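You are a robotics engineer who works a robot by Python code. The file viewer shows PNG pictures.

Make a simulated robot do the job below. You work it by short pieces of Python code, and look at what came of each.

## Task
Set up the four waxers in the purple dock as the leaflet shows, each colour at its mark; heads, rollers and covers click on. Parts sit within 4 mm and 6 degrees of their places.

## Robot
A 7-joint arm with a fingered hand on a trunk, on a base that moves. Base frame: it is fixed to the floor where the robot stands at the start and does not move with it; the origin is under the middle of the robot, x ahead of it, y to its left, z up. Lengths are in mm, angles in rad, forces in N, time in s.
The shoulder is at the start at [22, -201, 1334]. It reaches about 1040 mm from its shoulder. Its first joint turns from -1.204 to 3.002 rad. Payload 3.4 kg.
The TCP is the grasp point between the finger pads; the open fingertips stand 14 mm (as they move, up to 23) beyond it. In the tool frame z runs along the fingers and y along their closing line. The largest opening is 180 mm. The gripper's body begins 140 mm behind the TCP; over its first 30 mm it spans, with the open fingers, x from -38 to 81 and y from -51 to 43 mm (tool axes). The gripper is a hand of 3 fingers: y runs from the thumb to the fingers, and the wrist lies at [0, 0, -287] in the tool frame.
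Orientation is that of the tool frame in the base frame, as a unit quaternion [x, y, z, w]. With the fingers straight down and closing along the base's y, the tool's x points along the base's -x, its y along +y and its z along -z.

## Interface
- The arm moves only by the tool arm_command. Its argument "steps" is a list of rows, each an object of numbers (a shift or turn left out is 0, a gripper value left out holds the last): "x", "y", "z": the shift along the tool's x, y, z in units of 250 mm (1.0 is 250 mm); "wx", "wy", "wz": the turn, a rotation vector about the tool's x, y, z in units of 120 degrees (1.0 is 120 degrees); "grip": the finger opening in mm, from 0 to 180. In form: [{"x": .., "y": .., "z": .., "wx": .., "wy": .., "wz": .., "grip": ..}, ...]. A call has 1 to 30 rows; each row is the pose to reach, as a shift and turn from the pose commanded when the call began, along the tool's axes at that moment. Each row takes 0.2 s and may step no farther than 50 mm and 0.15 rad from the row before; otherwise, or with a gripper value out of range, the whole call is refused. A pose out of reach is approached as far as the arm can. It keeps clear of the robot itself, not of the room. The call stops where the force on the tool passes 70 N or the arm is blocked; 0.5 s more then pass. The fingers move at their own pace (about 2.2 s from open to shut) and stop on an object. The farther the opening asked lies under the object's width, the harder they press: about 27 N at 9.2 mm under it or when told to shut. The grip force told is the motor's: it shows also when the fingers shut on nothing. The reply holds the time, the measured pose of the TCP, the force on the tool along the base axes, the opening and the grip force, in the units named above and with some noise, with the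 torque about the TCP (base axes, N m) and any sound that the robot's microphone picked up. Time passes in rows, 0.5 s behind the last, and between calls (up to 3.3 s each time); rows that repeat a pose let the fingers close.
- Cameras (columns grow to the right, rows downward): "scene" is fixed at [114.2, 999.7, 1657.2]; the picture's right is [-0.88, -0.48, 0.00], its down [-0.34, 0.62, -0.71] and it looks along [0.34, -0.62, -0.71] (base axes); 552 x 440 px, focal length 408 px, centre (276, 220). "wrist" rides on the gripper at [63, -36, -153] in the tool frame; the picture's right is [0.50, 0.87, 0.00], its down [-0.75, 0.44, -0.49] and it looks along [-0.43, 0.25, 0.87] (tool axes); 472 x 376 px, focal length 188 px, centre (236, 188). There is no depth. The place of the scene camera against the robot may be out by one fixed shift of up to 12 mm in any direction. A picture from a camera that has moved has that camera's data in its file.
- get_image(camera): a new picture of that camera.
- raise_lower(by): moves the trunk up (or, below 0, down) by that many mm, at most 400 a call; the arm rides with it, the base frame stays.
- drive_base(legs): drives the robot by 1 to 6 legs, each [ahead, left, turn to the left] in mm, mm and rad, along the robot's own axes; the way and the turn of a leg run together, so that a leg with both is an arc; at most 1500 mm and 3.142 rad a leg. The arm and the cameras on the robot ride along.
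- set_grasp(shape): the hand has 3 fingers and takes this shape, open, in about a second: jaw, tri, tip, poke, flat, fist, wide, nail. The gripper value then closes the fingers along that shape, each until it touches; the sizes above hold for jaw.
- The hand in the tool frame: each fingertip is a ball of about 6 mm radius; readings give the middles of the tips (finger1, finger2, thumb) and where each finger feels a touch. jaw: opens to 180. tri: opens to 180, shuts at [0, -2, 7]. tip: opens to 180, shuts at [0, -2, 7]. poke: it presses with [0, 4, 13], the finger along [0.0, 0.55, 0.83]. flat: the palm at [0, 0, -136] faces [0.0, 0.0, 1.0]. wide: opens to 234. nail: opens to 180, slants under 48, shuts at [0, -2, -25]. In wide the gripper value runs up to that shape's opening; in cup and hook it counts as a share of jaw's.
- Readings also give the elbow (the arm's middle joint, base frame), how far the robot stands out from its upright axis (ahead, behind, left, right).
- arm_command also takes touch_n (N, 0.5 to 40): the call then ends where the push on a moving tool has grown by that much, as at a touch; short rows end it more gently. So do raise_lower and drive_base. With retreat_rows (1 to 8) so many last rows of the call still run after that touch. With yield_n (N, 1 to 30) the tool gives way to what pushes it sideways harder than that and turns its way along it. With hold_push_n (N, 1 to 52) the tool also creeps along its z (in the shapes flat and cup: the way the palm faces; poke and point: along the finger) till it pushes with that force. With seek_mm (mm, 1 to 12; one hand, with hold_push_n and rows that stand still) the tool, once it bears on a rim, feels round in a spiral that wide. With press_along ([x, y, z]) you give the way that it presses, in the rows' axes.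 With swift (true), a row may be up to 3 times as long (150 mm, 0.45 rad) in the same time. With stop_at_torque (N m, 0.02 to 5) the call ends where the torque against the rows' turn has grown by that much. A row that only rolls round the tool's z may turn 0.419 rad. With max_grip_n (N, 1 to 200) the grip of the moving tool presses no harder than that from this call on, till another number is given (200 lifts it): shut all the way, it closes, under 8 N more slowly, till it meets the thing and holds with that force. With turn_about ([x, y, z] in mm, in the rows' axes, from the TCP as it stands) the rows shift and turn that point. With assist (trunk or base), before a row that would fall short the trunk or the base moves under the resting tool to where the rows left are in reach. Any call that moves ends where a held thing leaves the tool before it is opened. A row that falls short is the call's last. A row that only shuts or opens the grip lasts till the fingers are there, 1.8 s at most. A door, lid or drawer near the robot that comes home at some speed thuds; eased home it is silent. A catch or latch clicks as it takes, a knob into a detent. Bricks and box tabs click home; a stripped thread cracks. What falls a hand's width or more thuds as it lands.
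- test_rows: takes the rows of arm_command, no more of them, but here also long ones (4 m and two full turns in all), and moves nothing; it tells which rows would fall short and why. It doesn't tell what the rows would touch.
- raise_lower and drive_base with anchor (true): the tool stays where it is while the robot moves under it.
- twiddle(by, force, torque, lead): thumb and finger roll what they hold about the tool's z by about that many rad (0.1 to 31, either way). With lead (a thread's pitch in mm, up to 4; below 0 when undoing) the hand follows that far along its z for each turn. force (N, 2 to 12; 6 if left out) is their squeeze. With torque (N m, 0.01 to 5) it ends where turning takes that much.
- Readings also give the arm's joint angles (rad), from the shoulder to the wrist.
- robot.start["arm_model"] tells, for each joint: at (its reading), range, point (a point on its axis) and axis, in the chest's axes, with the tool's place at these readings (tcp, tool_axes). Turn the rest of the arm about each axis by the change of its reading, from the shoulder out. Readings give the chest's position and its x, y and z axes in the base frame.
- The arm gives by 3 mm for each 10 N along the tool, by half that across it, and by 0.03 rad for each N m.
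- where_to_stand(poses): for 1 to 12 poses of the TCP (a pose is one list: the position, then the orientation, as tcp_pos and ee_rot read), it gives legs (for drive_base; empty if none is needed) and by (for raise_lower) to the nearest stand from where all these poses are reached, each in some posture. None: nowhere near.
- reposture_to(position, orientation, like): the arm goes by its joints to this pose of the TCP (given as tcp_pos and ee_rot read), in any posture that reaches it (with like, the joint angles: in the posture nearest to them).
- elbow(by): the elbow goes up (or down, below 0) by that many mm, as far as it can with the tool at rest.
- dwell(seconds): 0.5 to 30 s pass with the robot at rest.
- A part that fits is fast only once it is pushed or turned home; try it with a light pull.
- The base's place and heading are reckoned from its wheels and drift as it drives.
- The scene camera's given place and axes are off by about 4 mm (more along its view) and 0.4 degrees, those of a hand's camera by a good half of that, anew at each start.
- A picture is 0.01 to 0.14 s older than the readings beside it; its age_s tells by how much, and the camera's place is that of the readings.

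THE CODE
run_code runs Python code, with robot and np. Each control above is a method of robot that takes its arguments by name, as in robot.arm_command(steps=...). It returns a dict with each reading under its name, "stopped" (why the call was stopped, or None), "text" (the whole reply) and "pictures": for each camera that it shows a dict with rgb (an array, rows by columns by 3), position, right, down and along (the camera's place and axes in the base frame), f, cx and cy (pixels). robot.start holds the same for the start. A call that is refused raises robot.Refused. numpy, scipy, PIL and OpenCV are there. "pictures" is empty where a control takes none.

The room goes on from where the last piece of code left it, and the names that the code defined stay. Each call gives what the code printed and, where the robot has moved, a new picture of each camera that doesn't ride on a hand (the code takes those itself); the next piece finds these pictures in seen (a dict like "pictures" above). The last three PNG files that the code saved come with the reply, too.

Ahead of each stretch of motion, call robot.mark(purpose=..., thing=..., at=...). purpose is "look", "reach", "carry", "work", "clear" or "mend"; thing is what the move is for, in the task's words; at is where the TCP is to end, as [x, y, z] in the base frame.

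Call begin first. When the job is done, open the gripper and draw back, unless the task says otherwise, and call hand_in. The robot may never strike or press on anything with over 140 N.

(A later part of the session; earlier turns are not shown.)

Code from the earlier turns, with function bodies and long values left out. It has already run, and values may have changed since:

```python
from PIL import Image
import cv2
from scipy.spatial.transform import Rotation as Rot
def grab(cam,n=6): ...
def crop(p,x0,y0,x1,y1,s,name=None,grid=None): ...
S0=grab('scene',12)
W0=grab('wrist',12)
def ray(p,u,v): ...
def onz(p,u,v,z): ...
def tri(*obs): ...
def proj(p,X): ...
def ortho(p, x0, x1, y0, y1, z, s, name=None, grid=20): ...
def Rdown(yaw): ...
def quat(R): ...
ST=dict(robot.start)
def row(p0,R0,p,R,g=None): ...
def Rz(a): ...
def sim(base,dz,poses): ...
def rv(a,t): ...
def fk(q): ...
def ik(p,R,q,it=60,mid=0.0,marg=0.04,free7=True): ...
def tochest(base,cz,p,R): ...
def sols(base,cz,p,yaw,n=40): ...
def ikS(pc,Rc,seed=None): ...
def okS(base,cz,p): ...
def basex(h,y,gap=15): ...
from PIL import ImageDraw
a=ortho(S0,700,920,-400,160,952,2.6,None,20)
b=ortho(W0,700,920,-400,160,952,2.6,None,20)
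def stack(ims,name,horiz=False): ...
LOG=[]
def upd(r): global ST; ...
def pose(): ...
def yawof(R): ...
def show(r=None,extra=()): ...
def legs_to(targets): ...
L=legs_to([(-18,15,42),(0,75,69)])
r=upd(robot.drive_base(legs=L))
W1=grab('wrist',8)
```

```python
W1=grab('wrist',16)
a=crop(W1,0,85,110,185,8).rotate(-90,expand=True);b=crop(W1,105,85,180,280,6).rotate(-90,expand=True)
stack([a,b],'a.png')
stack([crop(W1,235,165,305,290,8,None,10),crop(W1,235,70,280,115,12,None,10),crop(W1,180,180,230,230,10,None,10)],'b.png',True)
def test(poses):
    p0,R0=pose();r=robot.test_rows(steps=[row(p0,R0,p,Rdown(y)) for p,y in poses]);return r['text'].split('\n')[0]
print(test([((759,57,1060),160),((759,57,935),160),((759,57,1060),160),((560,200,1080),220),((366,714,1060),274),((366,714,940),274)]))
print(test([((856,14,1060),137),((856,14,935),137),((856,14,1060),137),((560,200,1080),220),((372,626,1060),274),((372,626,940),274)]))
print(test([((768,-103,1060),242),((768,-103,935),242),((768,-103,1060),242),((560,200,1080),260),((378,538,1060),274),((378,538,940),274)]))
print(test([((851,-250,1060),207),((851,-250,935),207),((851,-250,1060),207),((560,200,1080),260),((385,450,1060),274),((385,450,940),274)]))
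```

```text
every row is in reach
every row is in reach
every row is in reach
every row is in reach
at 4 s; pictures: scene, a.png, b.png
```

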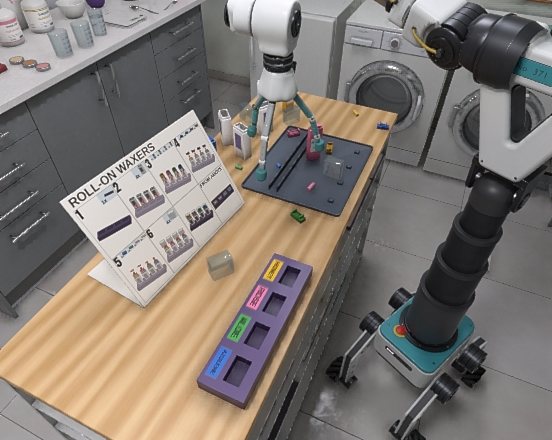

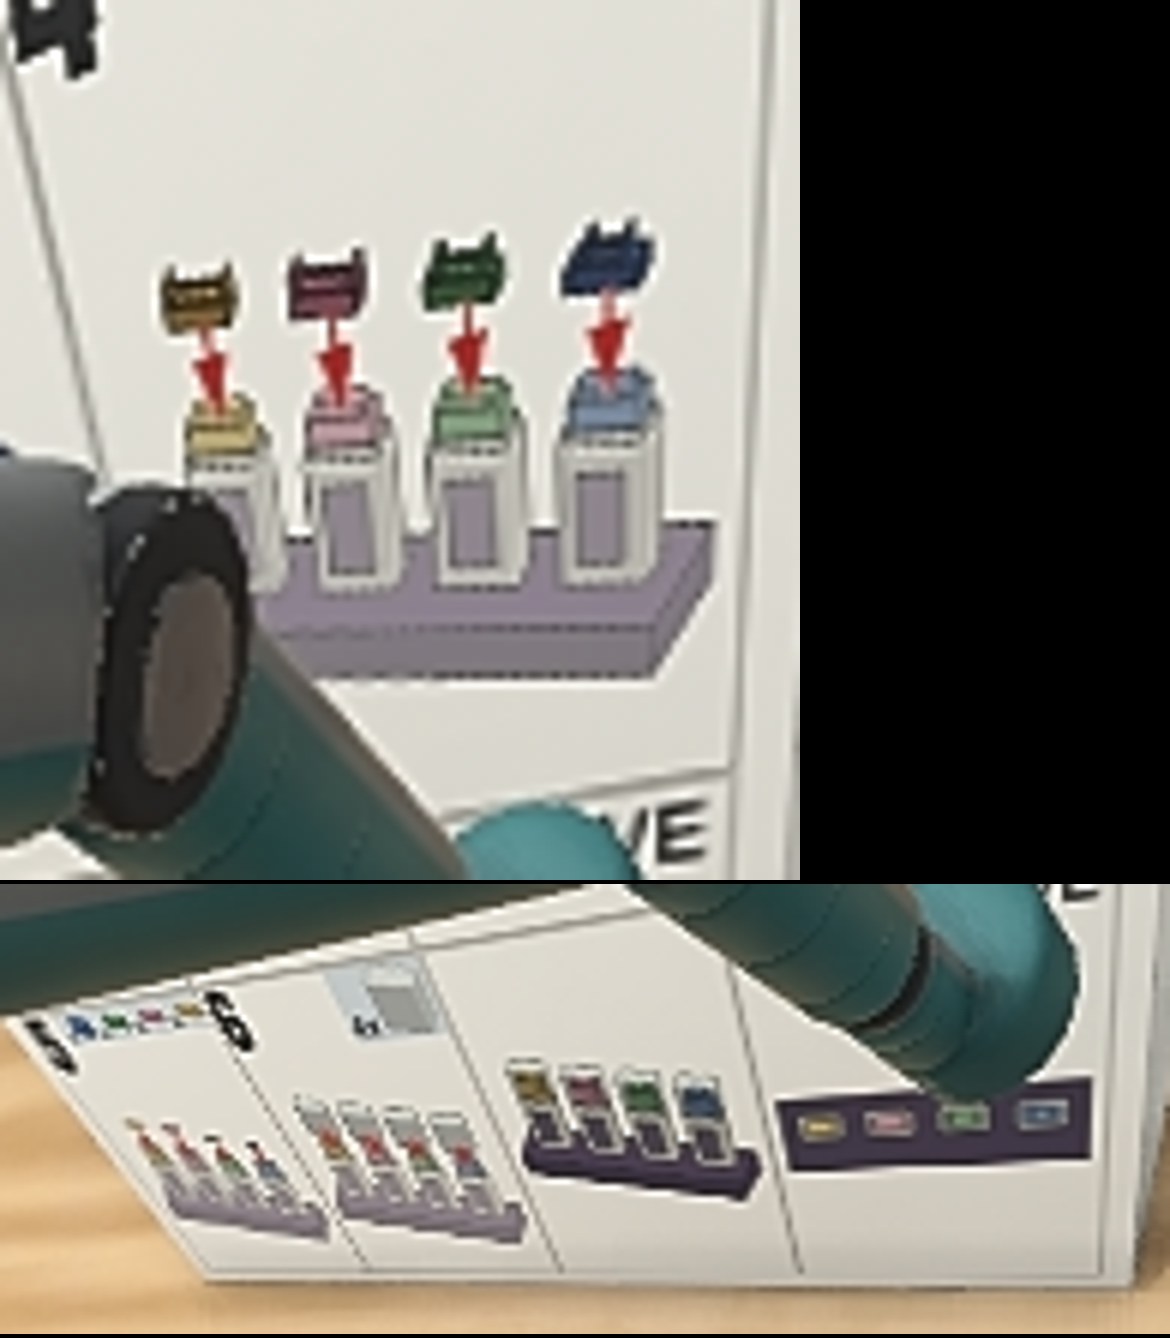

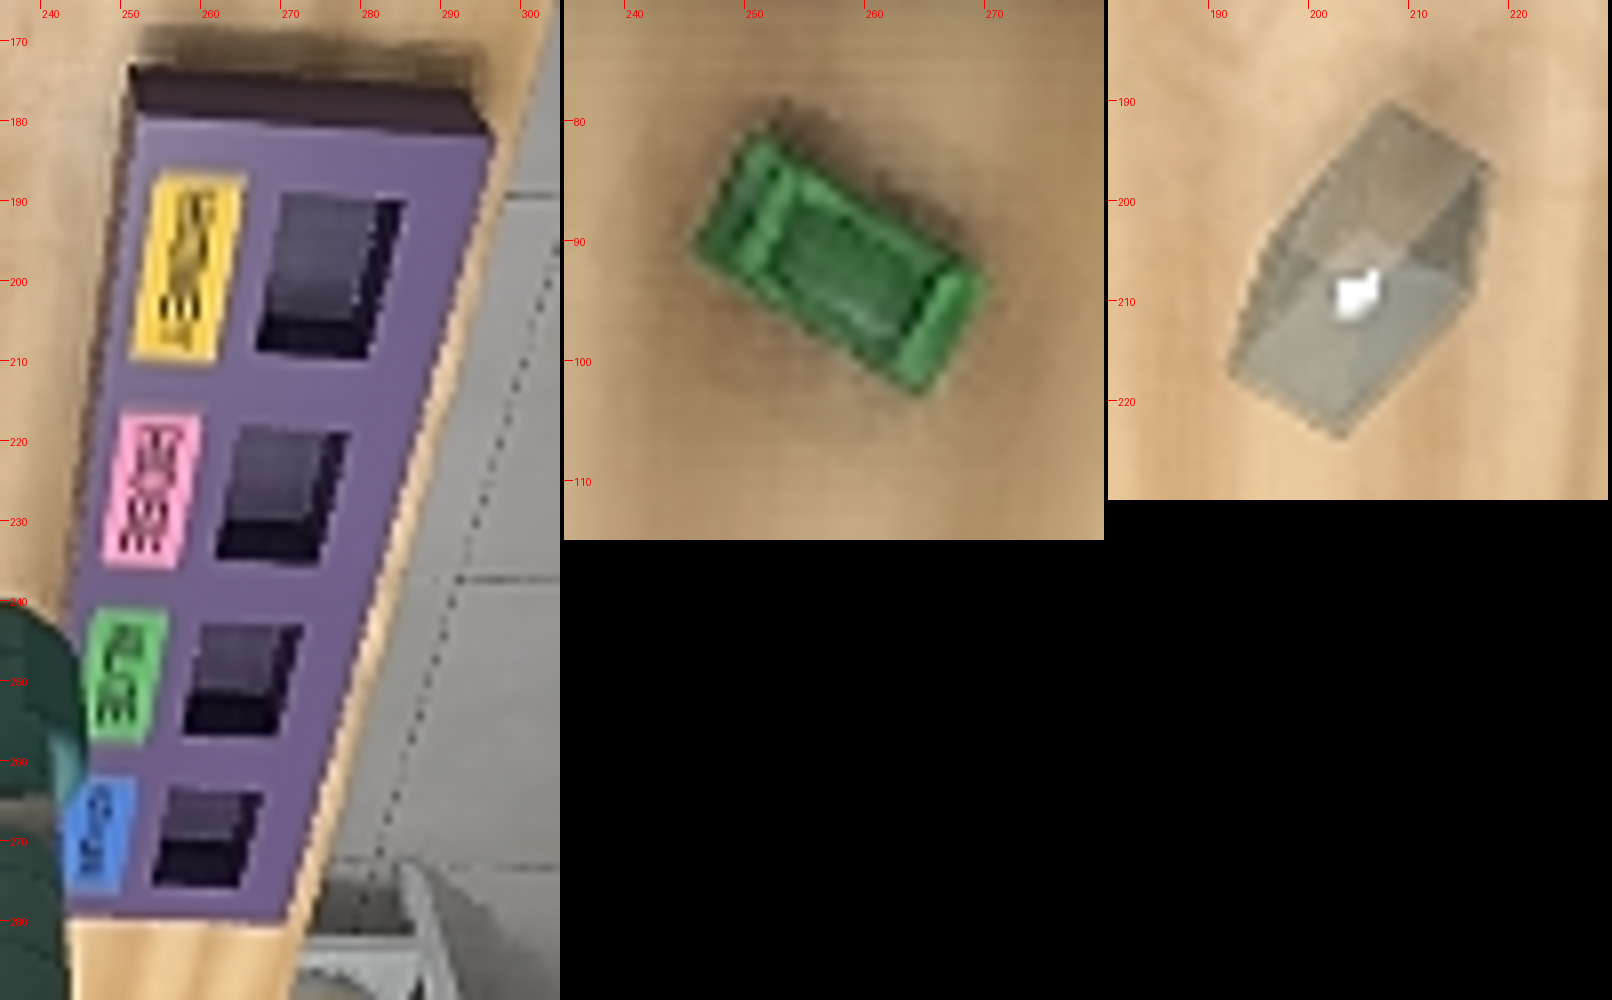

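```python
from scipy.spatial.transform import Slerp
def asR(o): return Rdown(o) if np.isscalar(o) else np.array(o)
def plan(wps,vmax=44,wmax=0.135,blend=60,grip=None,gspan=(0,1),start=None,acc=14):
    p0,R0=start or pose()
    P=[p0]+[np.array(w[0],float) for w in wps];Rs=[R0]+[asR(w[1]) for w in wps]
    # rotation as vector relative to start, unwrapped over waypoints (base frame)
    V=[np.zeros(3)]
    for i in range(1,len(Rs)):
        V.append(V[-1]+Rot.from_matrix(Rs[i]@Rs[i-1].T).as_rotvec())
    k=vmax/wmax
    X=np.c_[np.array(P),np.array(V)*k]
    pts=[X[0]]
    for i in range(1,len(X)-1):
        a,b=X[i-1]-X[i],X[i+1]-X[i];la,lb=np.linalg.norm(a),np.linalg.norm(b)
        bl=wps[i-1][2] if len(wps[i-1])>2 else blend
        ra,rb=min(bl,la*(1 if i==1 else .5)),min(bl,lb*(1 if i==len(X)-2 else .5))
        A,B=X[i]+a/max(la,1e-9)*ra,X[i]+b/max(lb,1e-9)*rb
        for t in np.linspace(0,1,15): pts.append((1-t)**2*A+2*t*(1-t)*X[i]+t*t*B)
    pts.append(X[-1]);pts=np.array(pts)
    d=np.diff(pts,axis=0);s=np.r_[0,np.cumsum(np.maximum(np.linalg.norm(d[:,:3],axis=1),np.linalg.norm(d[:,3:],axis=1))+1e-9)]
    n=1
    while True:
        v=np.minimum(vmax,acc*np.minimum(np.arange(n)+1,n-np.arange(n)))
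        if v.sum()>=s[-1]:break
        n+=1
    ss=np.cumsum(v)/v.sum()*s[-1]
    Y=np.stack([np.interp(ss,s,pts[:,j]) for j in range(6)],1)
    Rend=Rot.from_rotvec(V[-1]).as_matrix()@R0;fix=Rot.from_matrix(Rs[-1]@Rend.T).as_rotvec()
    out=[];g0=ST['grip_width']
    for i,y in enumerate(Y):
        f=ss[i]/s[-1]
        R=Rot.from_rotvec(fix*f).as_matrix()@Rot.from_rotvec(y[3:]/k).as_matrix()@R0
        g=None
        if grip is not None:
            g=grip if (i+1)/n>gspan[0] else None
        out.append((y[:3],R,g))
    return out
def run(path,ref=None,**kw):
    p0,R0=ref or pose()
    assert len(path)<=30,len(path)
    return upd(robot.arm_command(steps=[row(p0,R0,p,R,g) for p,R,g in path],**kw))
def go(wps,kw={},check=True,**k):
    path=plan(wps,**k)
    if check:
        p0,R0=pose();t=robot.test_rows(steps=[row(p0,R0,p,R) for p,R,g in path[:30]])['text']
        assert t.startswith('every row'),t
    r=run(path,**kw);show(r);return r
robot.mark(purpose='reach',thing='first heater',at=[759,57,935])
go([((720,90,1090),160),((756,58,1015),160)],grip=80)
W2=grab('wrist',10);crop(W2,0,0,472,376,3,'a.png',20)
```

```text
t 7.7 tcp [ 753.7   56.9 1016.4] yaw 159.9 tilt [0.25 0.04] F [-0.6, -0.1, -1.2] w 79.4 gf 0.1 stop None
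   q [-0.808, 1.129, 1.164, 1.489, -1.911, 1.824, 1.049] tips [[40.4, 24.0, 8.7], [-39.9, 22.8, 8.3], [-0.4, -47.1, 7.3]]
    joints allow a turn about the tool's z of [1.92, -4.014]
at 8 s; pictures: scene, a.png
```

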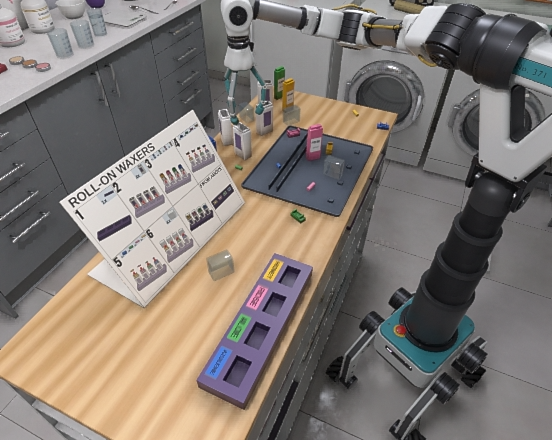

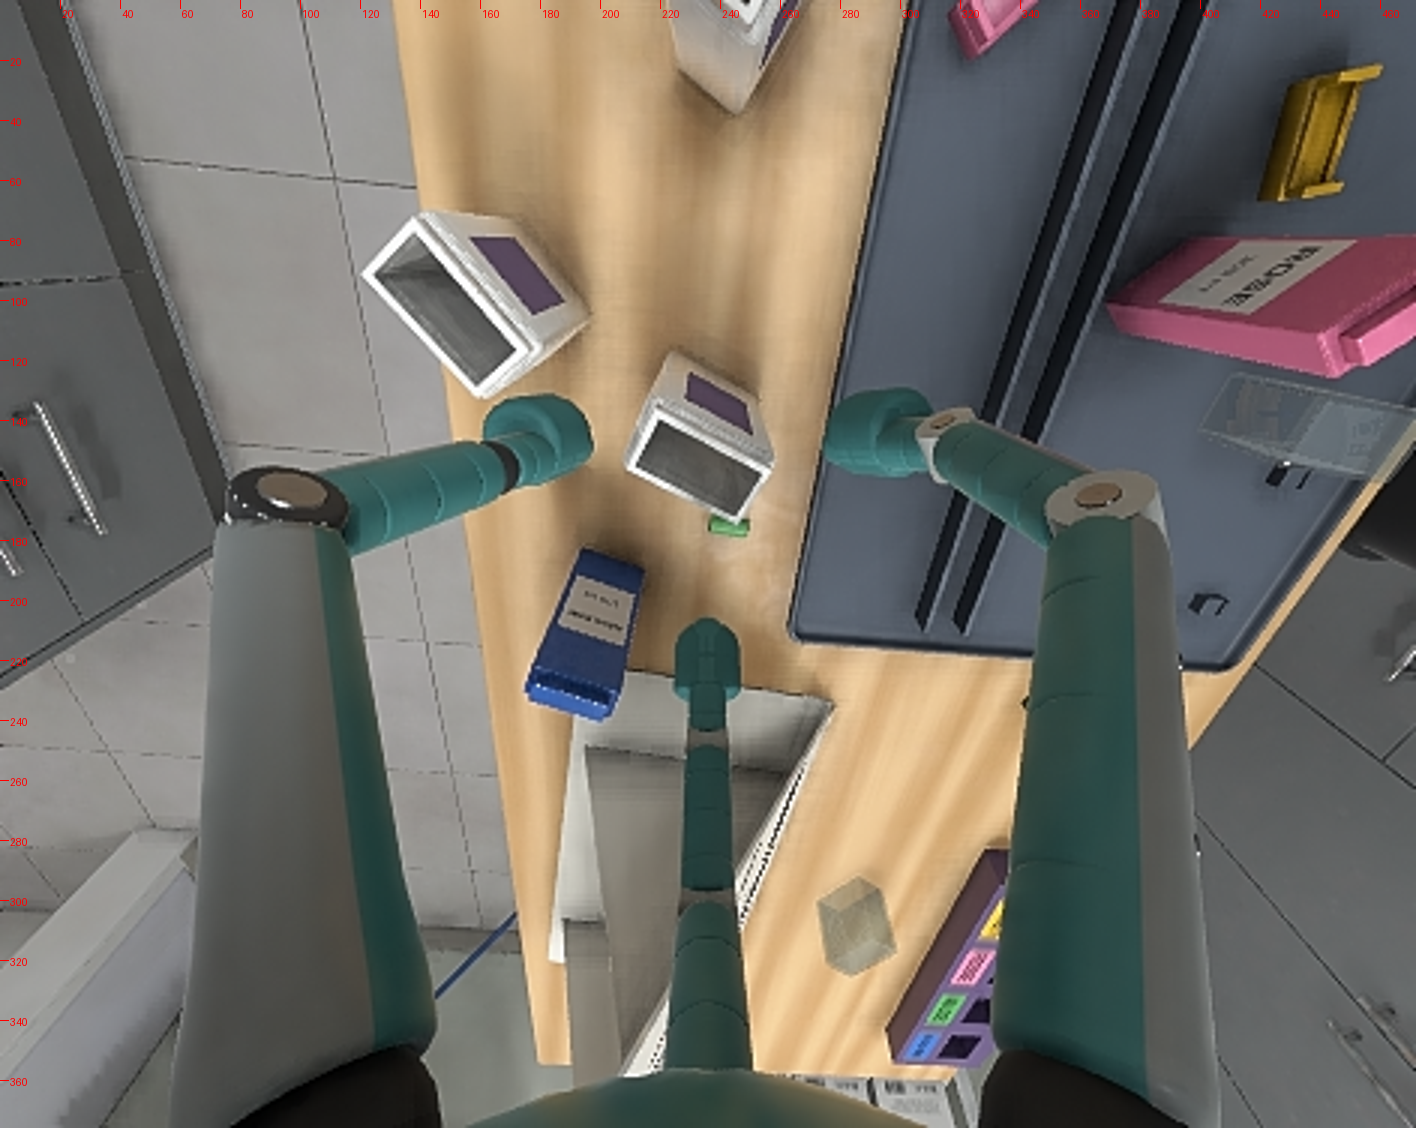

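```python
def grab(cam,n=8):
    ps=[robot.get_image(camera=cam)['pictures'][cam] for i in range(n)]
    p=dict(ps[-1]);p['rgb']=np.mean([q['rgb'].astype(np.float32) for q in ps],0)
    for k in ('position','right','down','along'): p[k]=np.mean([q[k] for q in ps],0)
    p['psd']=np.std([q['position'] for q in ps],0);p['asd']=np.std([q['along'] for q in ps],0)
    p['tcp'],p['R']=pose();p['tips']=np.array(ST['fingertips']);p['base']=ST['robot x, y, heading']
    return p
W2=grab('wrist',16);print(W2['psd'],W2['asd']*1000,W2['position'],W2['R'].T@(W2['position']-W2['tcp']))
print(W2['R'].T@np.c_[W2['right'],W2['down'],W2['along']]*100)
stack([crop(W2,115,65,200,140,9,None,10),crop(W2,200,110,270,185,9,None,10)],'a.png',True)
stack([crop(W2,410,10,472,75,10,None,10),crop(W2,400,70,472,160,10,None,10)],'b.png',True)
```

```text
[0. 0. 0.] [0. 0. 0.] [ 765.7  -16.4 1169.6] [  64.38  -37.07 -153.19]
[[ 49.98 -75.39 -42.64]
 [ 86.61  43.46  24.68]
 [ -0.07 -49.27  87.01]]
at 8 s; pictures: a.png, b.png
```

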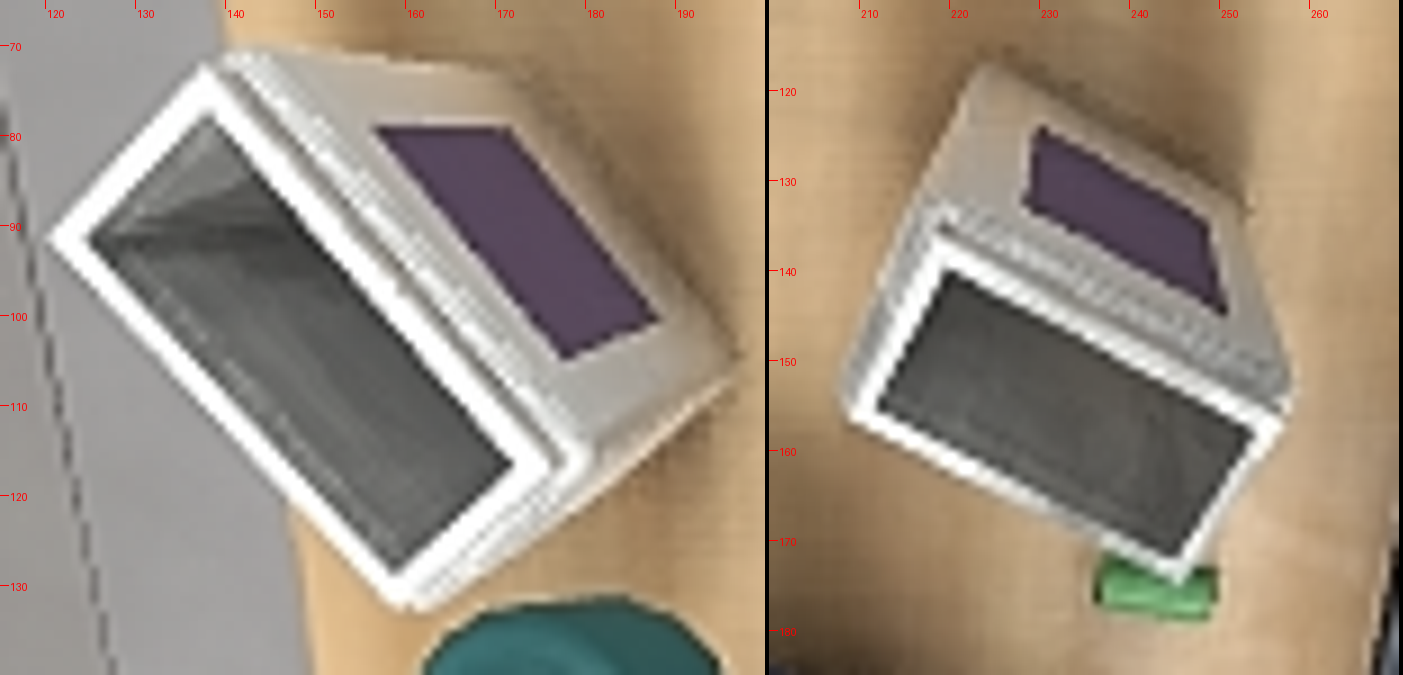

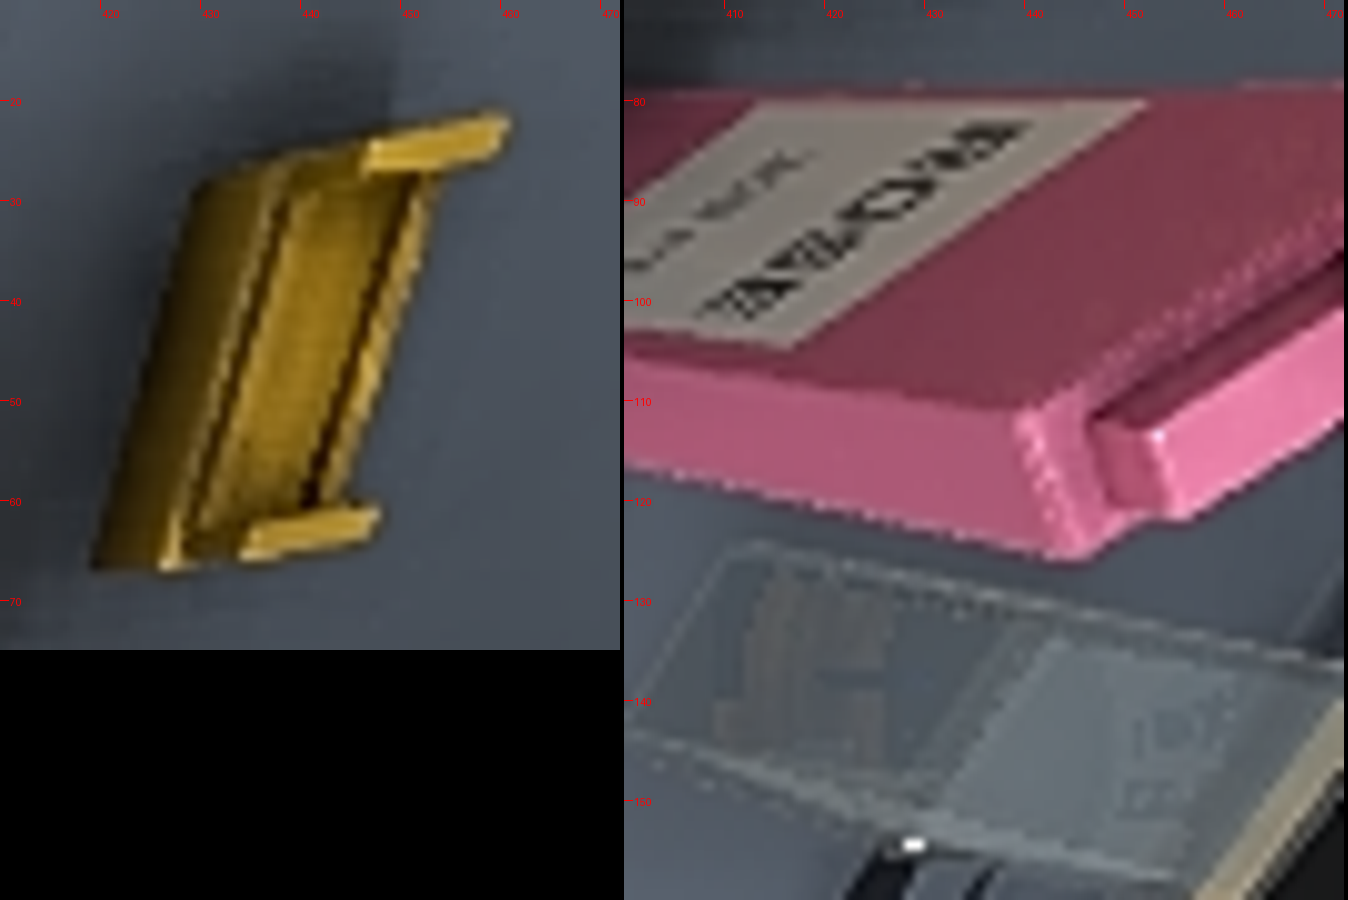

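```python
from scipy.optimize import least_squares
from scipy.ndimage import map_coordinates,gaussian_filter,binary_dilation
def prep(p):
    if 'g' not in p:
        im=p['rgb'];p['g']=np.stack([gaussian_filter(im[...,c],0.6) for c in range(3)],-1)
        hsv=cv2.cvtColor(np.clip(im,0,255).astype(np.uint8),cv2.COLOR_RGB2HSV)
        m=(hsv[...,0]>=82)&(hsv[...,0]<=96)&(hsv[...,1]>70)
        m=cv2.morphologyEx(m.astype(np.uint8),cv2.MORPH_OPEN,np.ones((3,3),np.uint8))>0
        p['mask']=binary_dilation(m,iterations=2)
    return p
def samp(p,uv):
    return np.stack([map_coordinates(p['g'][...,c],[uv[...,1]-.5,uv[...,0]-.5],order=3 if False else 1,mode='nearest') for c in range(3)],-1)
def edges(p,segs,rng_px,thr=6,trim=1.5):
    prep(p);out=[];H,Wd=p['mask'].shape
    for i,s in enumerate(segs):
        if s is None: continue
        a,b=proj(p,np.array([s[0],s[1]]));L=np.linalg.norm(b-a)
        if L<2*trim+1 or L>600:continue
        t=np.linspace(trim/L,1-trim/L,max(2,int(L-2*trim)));n=np.array([-(b-a)[1],(b-a)[0]])/L
        c=a+t[:,None]*(b-a);o=np.arange(-rng_px-.5,rng_px+.51,.25)
        v=samp(p,c[:,None,:]+o[None,:,None]*n)
        dv=(v[:,4:]-v[:,:-4]);oo=o[2:-2]
        pol=s[2] if len(s)>2 else None
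        if pol is None: g=np.linalg.norm(dv,axis=-1)/1.73
        else:
            # pol=(inside point, colour weights): weighted colour is higher at the inside point's side
            sg=np.sign((proj(p,pol[0])-a)@n);g=sg*(dv@np.array(pol[1],float))
        for j in range(len(t)):
            u,w=c[j]
            if not(2<u<Wd-2 and 2<w<H-2) or p['mask'][int(w),int(u)]:continue
            k=np.argmax(g[j]*np.exp(-oo**2/(2*(rng_px*1.2)**2)))
            while 0<k<len(oo)-1 and max(g[j,k-1],g[j,k+1])>g[j,k]: k+=1 if g[j,k+1]>g[j,k-1] else -1
            if k==0 or k==len(oo)-1 or g[j,k]<thr:continue
            lo,hi=max(0,k-4),min(len(oo),k+5);ww=np.maximum(g[j,lo:hi]-0.6*g[j,k],0)
            out.append((i,*(c[j]+n*(ww@oo[lo:hi])/ww.sum())))
    return np.array(out).reshape(-1,3)
def fit(model,x,free,pics,rngs=(3,2,1.5,1.2),prior={},thr=6,verbose=True):
    x=dict(x);x00=dict(x)
    for rg in rngs:
        E=[edges(p,model(x,p),rg,thr) for p in pics]
        def res(v):
            y=dict(x);y.update(zip(free,v));out=[]
            for p,e in zip(pics,E):
                if not len(e):continue
                sg=model(y,p,x) if model.__code__.co_argcount>2 else model(y,p)
                idx=e[:,0].astype(int);U=np.unique(idx)
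                A=np.zeros((len(sg),2));B=A.copy()
                A[U]=proj(p,np.array([sg[i][0] for i in U]));B[U]=proj(p,np.array([sg[i][1] for i in U]))
                a,b=A[idx],B[idx];d=b-a;d/=np.linalg.norm(d,axis=1)[:,None]
                out.append(p.get('wt',1)*((e[:,1]-a[:,0])*d[:,1]-(e[:,2]-a[:,1])*d[:,0]))
            out.append(np.array([0.02*(y[k]-x00[k])/prior.get(k,1) if k not in prior else (y[k]-x00[k])/prior[k] for k in free]))
            return np.concatenate(out)
        s=least_squares(res,[x[k] for k in free],loss='soft_l1',f_scale=0.3,diff_step=None,x_scale=1.0)
        x.update(zip(free,s.x))
    if verbose: print({k:round(float(x[k]),2) for k in free},'n',[len(e) for e in E],'med res %.2f'%np.median(np.abs(s.fun)))
    x['_E']=E
    return x
def overlay(p,segs,s=8,pad=10,E=None,box=None,gamma=1):
    segs=[g for g in segs if g is not None]
    uv=proj(p,np.array([q for g in segs for q in g[:2]]))
    x0,y0=np.floor(uv.min(0)-pad).astype(int);x1,y1=np.ceil(uv.max(0)+pad).astype(int)
    if box:x0,y0,x1,y1=box
    q=dict(p);q['rgb']=255*(np.clip(p['rgb'],0,255)/255)**gamma
    c=crop(q,x0,y0,x1,y1,s,None,10);d=ImageDraw.Draw(c)
    for a,b in uv.reshape(-1,2,2): d.line([tuple((a-[x0,y0])*s),tuple((b-[x0,y0])*s)],fill=(255,0,0))
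    if E is not None:
        for e in E:
            u,v=(e[1:]-[x0,y0])*s;d.ellipse([u-1,v-1,u+1,v+1],fill=(0,255,255))
    return c
def rect(c,R,w,t,z,col=None,ins=1):
    # rectangle: w along the part's x (long axis), t along its y
    P=[c+R@np.array([a*w/2,b*t/2,z]) for a,b in((1,1),(-1,1),(-1,-1),(1,-1))]
    return [(P[i],P[(i+1)%4]) if col is None else (P[i],P[(i+1)%4],(c+R@[0,0,z],ins*np.array(col))) for i in range(4)]
GRAY=np.ones(3)/3
def m_rim(x,p):
    c=np.array([x['x'],x['y'],x['z']]);R=Rz(x['a'])
    return rect(c,R,x['wi'],x['ti'],0,GRAY,-1)+rect(c,R,x['wo'],x['to'],0,GRAY,1)
print(tri((W1,171.7,91.3),(W2,277.7,235.3)),tri((W1,251,173),(W2,329,283)),tri((W1,302.7,26),(W2,403,200)))
for z in (945,950,955):
    P=np.array([onz(W2,*uv,z) for uv in[(219.7,139.7),(254,157.7),(245.5,172),(211.8,155.2)]]);print(z,P.mean(0),np.linalg.norm(P-np.roll(P,1,0),axis=1))
    P=np.array([onz(W2,*uv,z) for uv in[(138,77.7),(172.2,116.3),(158.8,128.8),(124.5,91.3)]]);print(z,P.mean(0),np.linalg.norm(P-np.roll(P,1,0),axis=1))
h1=fit(m_rim,dict(x=761,y=58,z=950,a=160,wi=44,ti=20,wo=50,to=26),['x','y','a','wi','ti','wo','to'],[W2])
h2=fit(m_rim,dict(x=858,y=14,z=950,a=137,wi=44,ti=20,wo=50,to=26),['x','y','a','wi','ti','wo','to'],[W2])
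stack([overlay(W2,m_rim(h,W2),E=h['_E'][0]) for h in(h1,h2)],'a.png',True)
```

```text
(array([622.22, 263.16, 853.78]), array([1.03, 1.03])) (array([435.76, 410.92, 850.79]), array([0.49, 0.49])) (array([402.15, 129.59, 852.8 ]), array([0.03, 0.03]))
945 [756.13  64.9  945.  ] [22.21 47.9  22.22 48.49]
945 [856.94  21.68 945.  ] [21.61 47.56 22.66 48.39]
950 [756.34  63.09 950.  ] [21.72 46.84 21.73 47.41]
950 [854.91  20.83 950.  ] [21.13 46.5  22.16 47.31]
955 [756.56  61.28 955.  ] [21.22 45.77 21.23 46.33]
955 [852.88  19.98 955.  ] [20.65 45.44 21.65 46.24]
{'x': 761.57, 'y': 61.63, 'a': 161.22, 'wi': 47.83, 'ti': 22.2, 'wo': 51.33, 'to': 28.25} n [152] med res 0.09
{'x': 859.35, 'y': 16.78, 'a': 136.78, 'wi': 44.0, 'ti': 22.09, 'wo': 52.45, 'to': 28.64} n [194] med res 0.09
at 8 s; pictures: a.png
```

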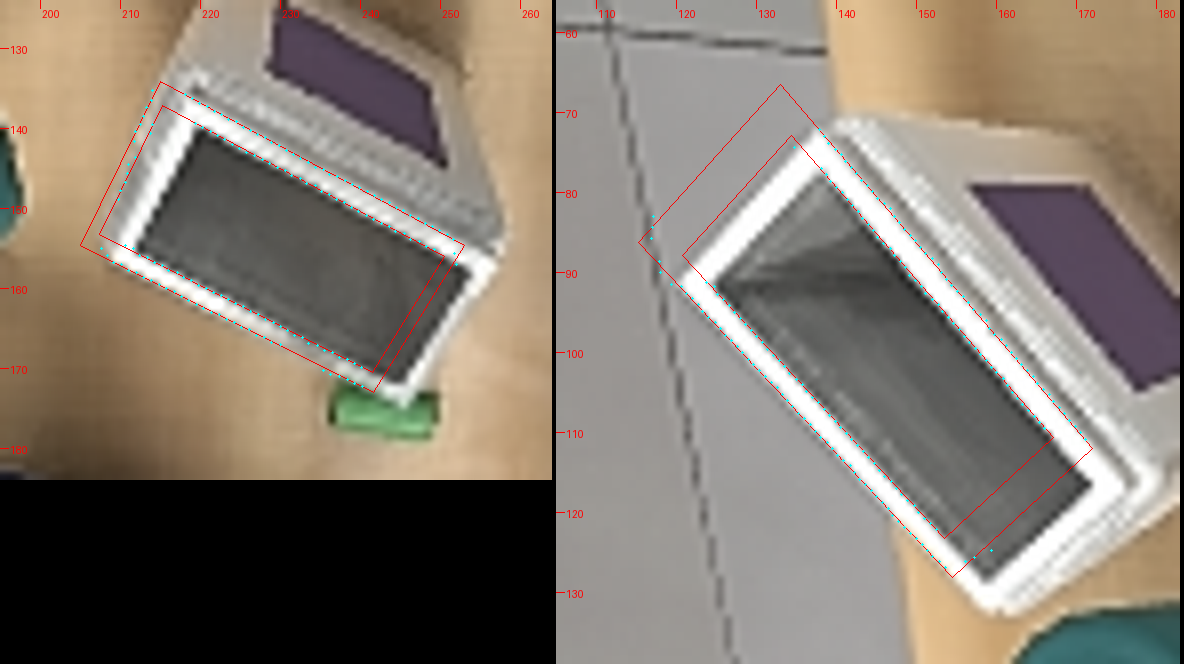

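```python
def moved(p,t=(0,0,0),w=(0,0,0),about=None):
    q=dict(p);R=Rot.from_rotvec(np.radians(w)).as_matrix();c=np.array(p['position'],float) if about is None else np.array(about,float)
    q['position']=c+R@(p['position']-c)+np.array(t)
    for k in('right','down','along'):q[k]=R@p[k]
    return q
obs={'d1':{'S':(274.5,253),'1':(252,179)},'d2':{'S':(312.7,266.5),'1':(296.7,182)},'d3':{'S':(244,403),'1':(270.3,280.3)},
'l1':{'S':(244.8,202.5),'1':(171.7,91.3),'2':(277.7,235.3)},'l2':{'S':(144,307.5),'1':(171.3,246)},'l3':{'S':(59.3,202.3),'1':(39.7,348.3)},
'b4':{'S':(330.5,200),'1':(302.7,26),'2':(403,200)},'rg':{'S':(238.8,167.3),'0':(309.5,283),'2':(243,175.6)},
'H1':{'S':(242,126.5),'0':(297.5,314),'2':(233,156.2)},'H2':{'S':(224,113),'0':(267.5,323.5),'2':(148.5,103.5)},
'H3':{'S':(264.5,103.8),'0':(251.5,300)},'H4':{'S':(265,81.7),'0':(192,300)},'corner':{'S':(397.7,113.2),'0':(195.5,93.7)},'ry':{'S':(355.5,112.7),'0':(203.3,171.8)},
'hb':{'S':(383,126),'0':(246,135.5)},'b1':{'S':(357,152),'0':(309,185)},'b2':{'S':(349,166.5),'0':(337.5,198)},
'Cp':{'S':(315.5,125.5),'0':(326,267.5)},'Cy':{'S':(288.8,79.7),'0':(193,285)},'Cg':{'S':(279.5,68.3),'0':(154.5,293)},
'hg':{'S':(298,216),'1':(258,91.5)},'lf':{'0':(319.5,304),'1':(67.3,71)}}
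keys=list(obs)
def cams(v): return {'S':moved(S0,v[:3],v[3:6]),'0':moved(W0,(v[6],v[7],0),(0,0,v[8]),(0,0,0)),'1':W1,'2':W2}
C=cams(np.zeros(9));X0=np.array([tri(*[(C[c],*uv) for c,uv in obs[k].items()])[0] for k in keys])
def res(v):
    C=cams(v);X=v[9:].reshape(-1,3);o=[proj(C[c],X[i])-uv for i,k in enumerate(keys) for c,uv in obs[k].items()]
    return np.r_[np.concatenate(o)/0.4,v[:3]/9,v[3:6]/0.4,v[6:8]/4,v[8]/0.4]
s=least_squares(res,np.r_[np.zeros(9),X0.ravel()],loss='soft_l1')
print(s.x[:9],np.abs(s.fun).mean()*.4)
for k,X in zip(keys,s.x[9:].reshape(-1,3)):print(k,X)
Sc=cams(s.x)['S'];W0c=cams(s.x)['0'];SCAL=s.x[:6].copy()
```

```text
[-5.71  4.97 10.15 -0.37  0.35  0.42 -0.6   4.42  0.32] 0.14684631236043025
d1 [435.92 412.74 880.19]
d2 [332.87 404.64 880.62]
d3 [304.53 764.91 879.1 ]
l1 [621.96 263.27 852.43]
l2 [629.71 686.85 851.75]
l3 [ 781.2   684.17 1111.98]
b4 [402.77 129.65 853.65]
rg [727.94 131.3  853.2 ]
H1 [756.7   59.5  959.23]
H2 [852.52  18.68 957.2 ]
H3 [764.03 -98.98 960.21]
H4 [ 847.31 -243.85  960.1 ]
corner [ 381.14 -463.8   852.66]
ry [ 523.67 -378.85  856.61]
hb [ 399.31 -336.34  858.86]
b1 [ 424.45 -137.48  856.65]
b2 [417.13 -48.34 856.45]
Cp [542.29 -36.92 976.91]
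Cy [ 762.95 -275.2   973.91]
Cg [ 843.53 -348.22  973.5 ]
hg [456.53 237.52 853.27]
lf [814.85 258.23 848.44]
at 8 s; pictures: none, as the robot has not moved
```

```python
ZT=850.
h1=fit(m_rim,dict(x=756.7,y=59.6,z=959.5,a=161,wi=45,ti=21,wo=51,to=27),['x','y','a','wi','ti','wo','to'],[W2],rngs=(1.5,1.2))
h2=fit(m_rim,dict(x=851,y=19.2,z=959.5,a=137,wi=45,ti=21,wo=51,to=27),['x','y','a','wi','ti','wo','to'],[W2],rngs=(1.5,1.2))
def body(h,w=55,t=31,z1=-8,z0=-109.5):
    c=np.array([h['x'],h['y'],h['z']]);R=Rz(h['a']);A=rect(c,R,w,t,z1);B=rect(c,R,w,t,z0)
    return A+B+[(a[0],b[0]) for a,b in zip(A,B)]
stack([overlay(W2,m_rim(h,W2)+body(h),E=h['_E'][0]) for h in(h1,h2)],'a.png',True)
def m_dock(x,p):
    c=np.array([x['x'],x['y'],x['z']]);R=Rz(x['a']);o=[]
    for i in range(4): o+=rect(c+R@[(i-1.5)*x['pitch'],0,0],R,x['ws'],x['ts'],0,GRAY,-1)
    o+=rect(c+R@[0,x['off'],0],R,x['L'],x['D'],0)
    return o
P=np.array([onz(Sc,*uv,880) for uv in [(287.5,265),(301,270),(292,287.7),(278.2,282.8),(236.5,355),(252.3,362),(238.5,387),(222.8,380)]]);print(P)
c=P.mean(0)
dk=dict(x=c[0],y=c[1],z=880,a=94.8,pitch=86,ws=58,ts=35,off=-10,L=362,D=104)
dS=fit(m_dock,dk,['x','y','a','pitch','ws','ts','off','L','D'],[Sc])
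d1=fit(m_dock,dS,['x','y','a','pitch','ws','ts','off','L','D'],[W1])
stack([overlay(Sc,m_dock(dS,Sc),6,E=dS['_E'][0]),overlay(W1,m_dock(d1,W1),8,E=d1['_E'][0])],'b.png',True)
```

```text
{'x': 756.89, 'y': 59.91, 'a': 161.34, 'wi': 45.13, 'ti': 21.26, 'wo': 50.67, 'to': 27.04} n [206] med res 0.08
{'x': 851.07, 'y': 19.32, 'a': 136.76, 'wi': 45.33, 'ti': 21.13, 'wo': 50.56, 'to': 27.41} n [279] med res 0.09
[[389.37 430.77 880.  ]
 [353.37 428.26 880.  ]
 [348.08 485.74 880.  ]
 [383.13 489.36 880.  ]
 [369.16 691.12 880.  ]
 [333.01 688.06 880.  ]
 [329.57 744.65 880.  ]
 [363.9  748.16 880.  ]]
{'x': 358.29, 'y': 588.62, 'a': 94.35, 'pitch': 86.74, 'ws': 57.76, 'ts': 35.66, 'off': -12.16, 'L': 362.85, 'D': 104.36} n [643] med res 0.07
{'x': 357.57, 'y': 589.23, 'a': 94.3, 'pitch': 86.58, 'ws': 57.41, 'ts': 35.77, 'off': -14.25, 'L': 361.89, 'D': 109.03} n [406] med res 0.13
at 8 s; pictures: a.png, b.png
```

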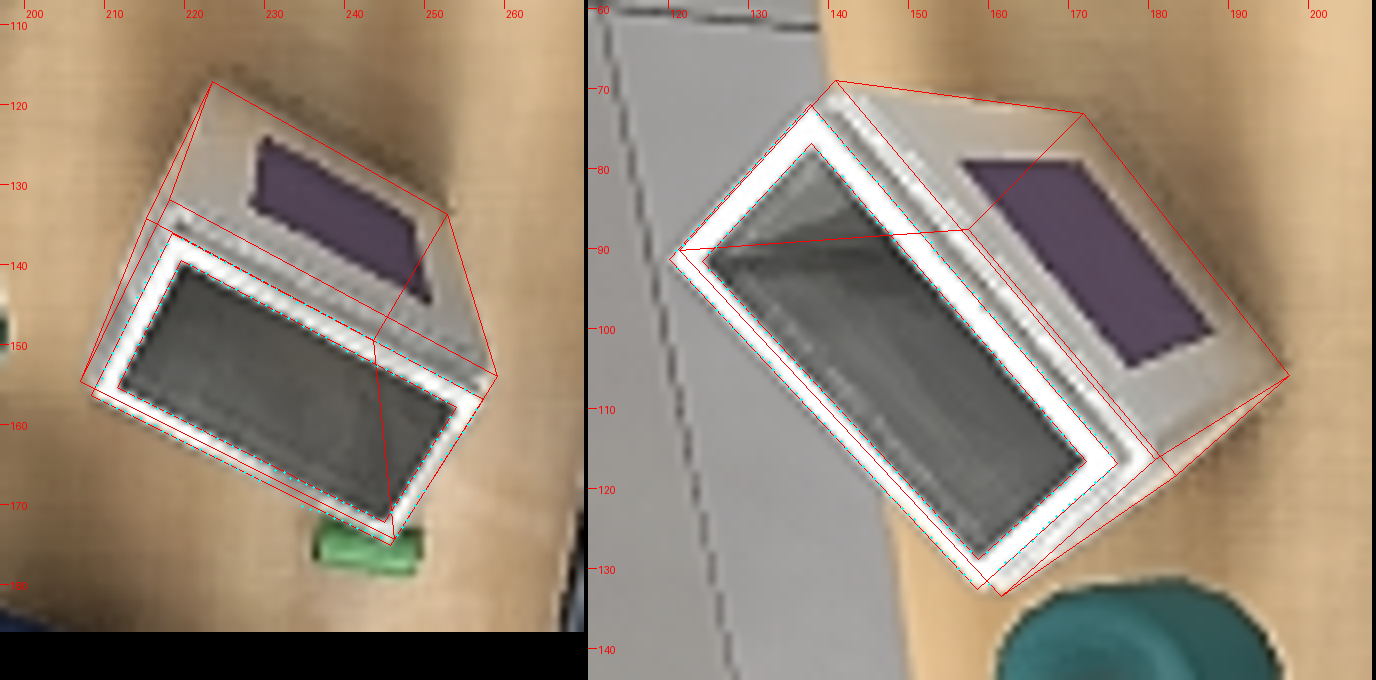

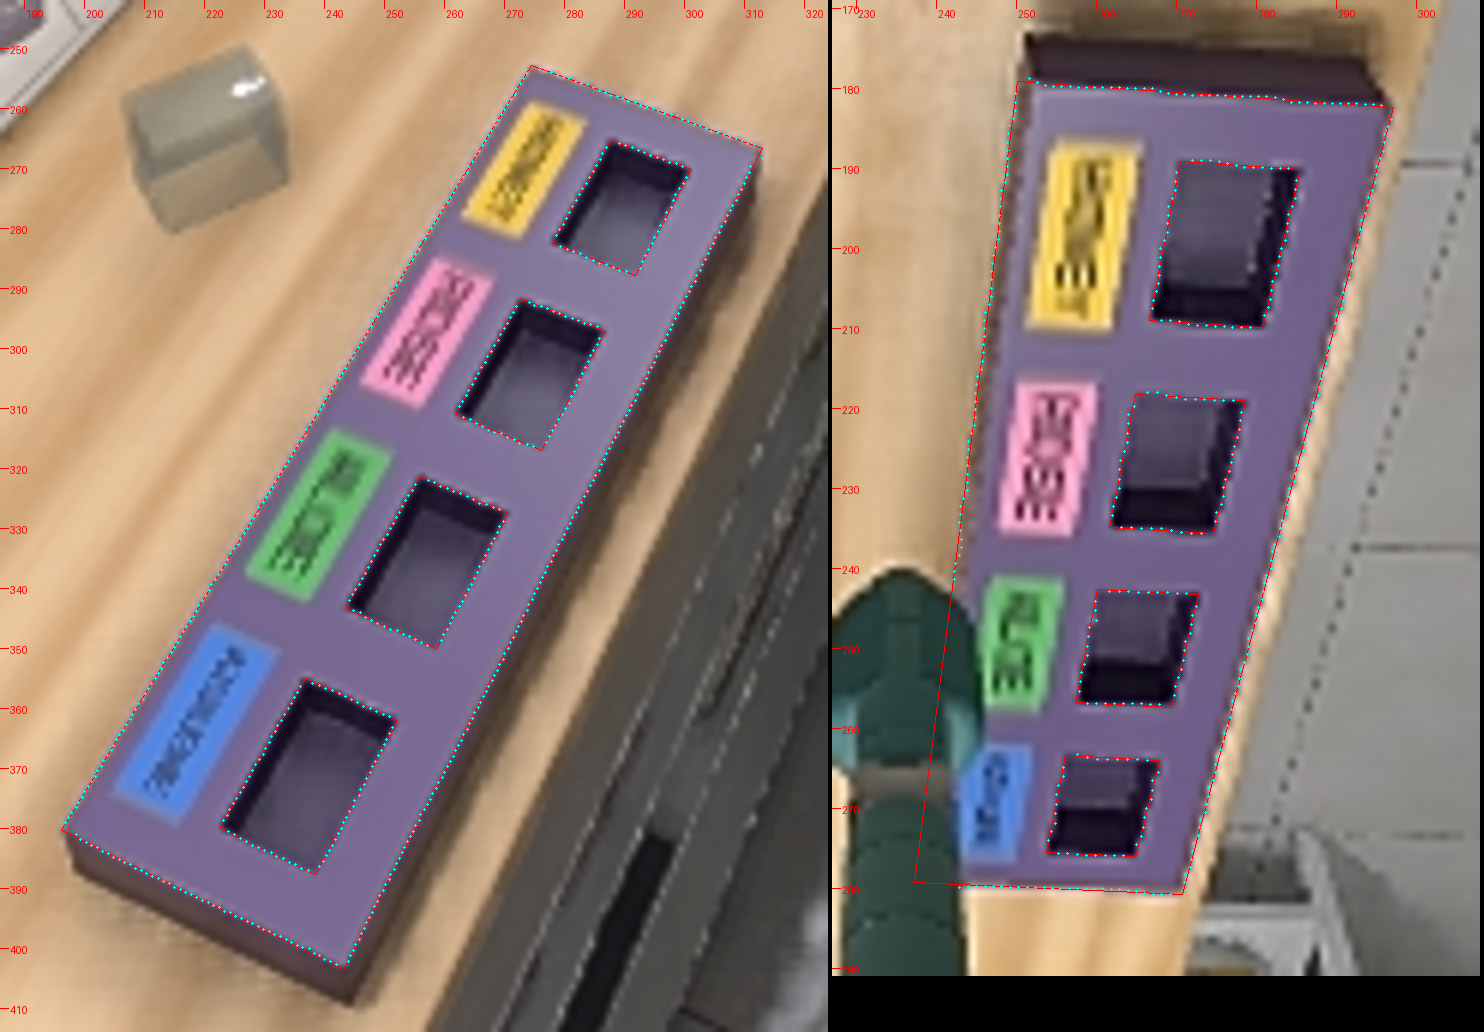

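```python
def toolcam(p):
    q=dict(p);R,t=p['R'],p['tcp'];q['position']=R.T@(p['position']-t)
    for k in('right','down','along'):q[k]=R.T@p[k]
    return q
T2=toolcam(W2)
def onx(p,u,v,x=0):
    o,d=ray(p,u,v);return o+d*(x-o[0])/d[0]
print('w80 knuckle',onx(T2,97,163,6),'j3',onx(T2,168,155,3),'cap',onx(T2,180,146),onx(T2,197.5,148),onx(T2,162,143))
print('w180 knuckle',onx(T2,84,160,6),'j3',onx(T2,122,130,3),'cap',onx(T2,121,115))
print([proj(T2,t) for t in W2['tips']])
c=crop(W2,60,110,400,310,4,None,20);d=ImageDraw.Draw(c)
for t in W2['tips']:
    u,v=(proj(T2,t)-[60,110])*4;r=6*188/((t-T2['position'])@T2['along'])*4;d.ellipse([u-r,v-r,u+r,v+r],outline='red')
c.save('a.png')
S2=grab('scene',6);crop(S2,205,45,275,165,9,'b.png',10)
```

```text
w80 knuckle [  6.   -74.97 -74.65] j3 [  3.   -55.55 -29.51] cap [  0.   -54.24   1.96] [  0.   -41.12  17.26] [  0.   -65.92  -9.45]
w180 knuckle [  6.   -79.21 -76.47] j3 [  3.   -88.06 -26.88] cap [   0.   -103.31    2.4 ]
[array([282.13, 148.26]), array([235.64, 211.58]), array([189.06, 148.55])]
at 8 s; pictures: a.png, b.png
```

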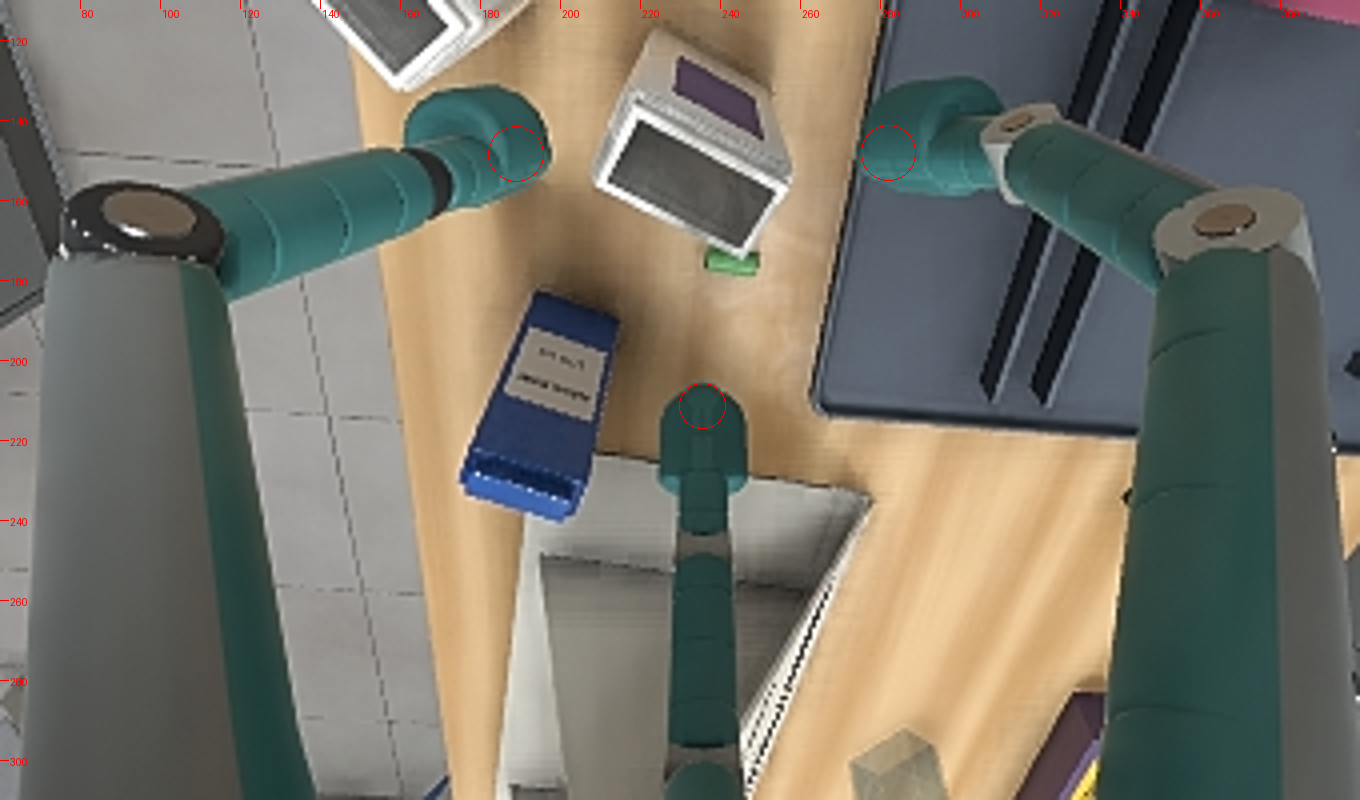

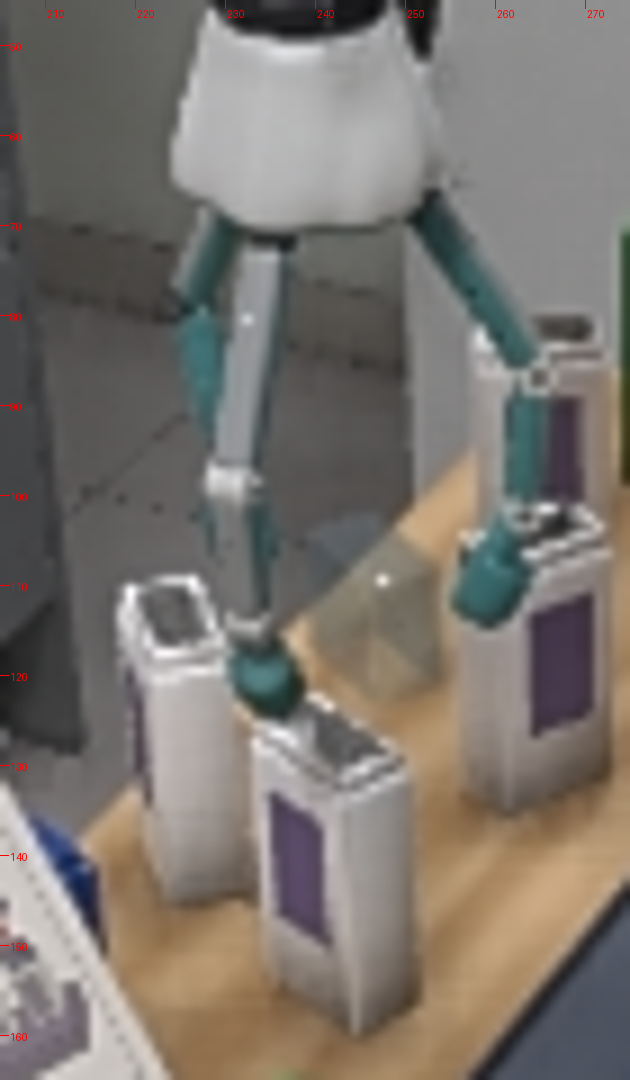

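```python
def hold(n=1,grip=None,**kw):
    r=upd(robot.arm_command(steps=[({} if grip is None else dict(grip=float(grip))) or dict(x=0.) for i in range(n)],**kw));show(r);return r
def ydir(yaw): return np.array([np.cos(np.radians(yaw)),np.sin(np.radians(yaw)),0])
yaw=h1['a'];g=np.array([h1['x'],h1['y'],944.])-8*ydir(yaw)
go([(g+[0,0,45],yaw),(g,yaw)],grip=58,vmax=20,acc=8,blend=20)
Wg=grab('wrist',8)
f=fit(m_rim,h1,['x','y','z','a'],[Wg],rngs=(3,2,1.2))
print(Wg['R'].T@(np.array([f['x'],f['y'],f['z']])-Wg['tcp']))
overlay(Wg,m_rim(f,Wg),6,40,E=f['_E'][0]).save('a.png')
```

```text
t 9.4 tcp [764.2  57.2 944.4] yaw 161.6 tilt [-0.09 -0.07] F [0.1, -0.1, -0.1] w 58.4 gf 0.1 stop None
   q [-0.775, 1.121, 0.979, 1.41, -1.913, 1.653, 0.997] tips [[31.1, 18.0, 7.9], [-30.8, 18.2, 7.2], [0.3, -35.0, 7.3]]
    joints allow a turn about the tool's z of [2.269, -4.014]
{'x': 756.77, 'y': 59.9, 'z': 961.14, 'a': 161.46} n [284] med res 0.11
[ -0.19   7.93 -16.73]
at 9 s; pictures: scene, a.png
```

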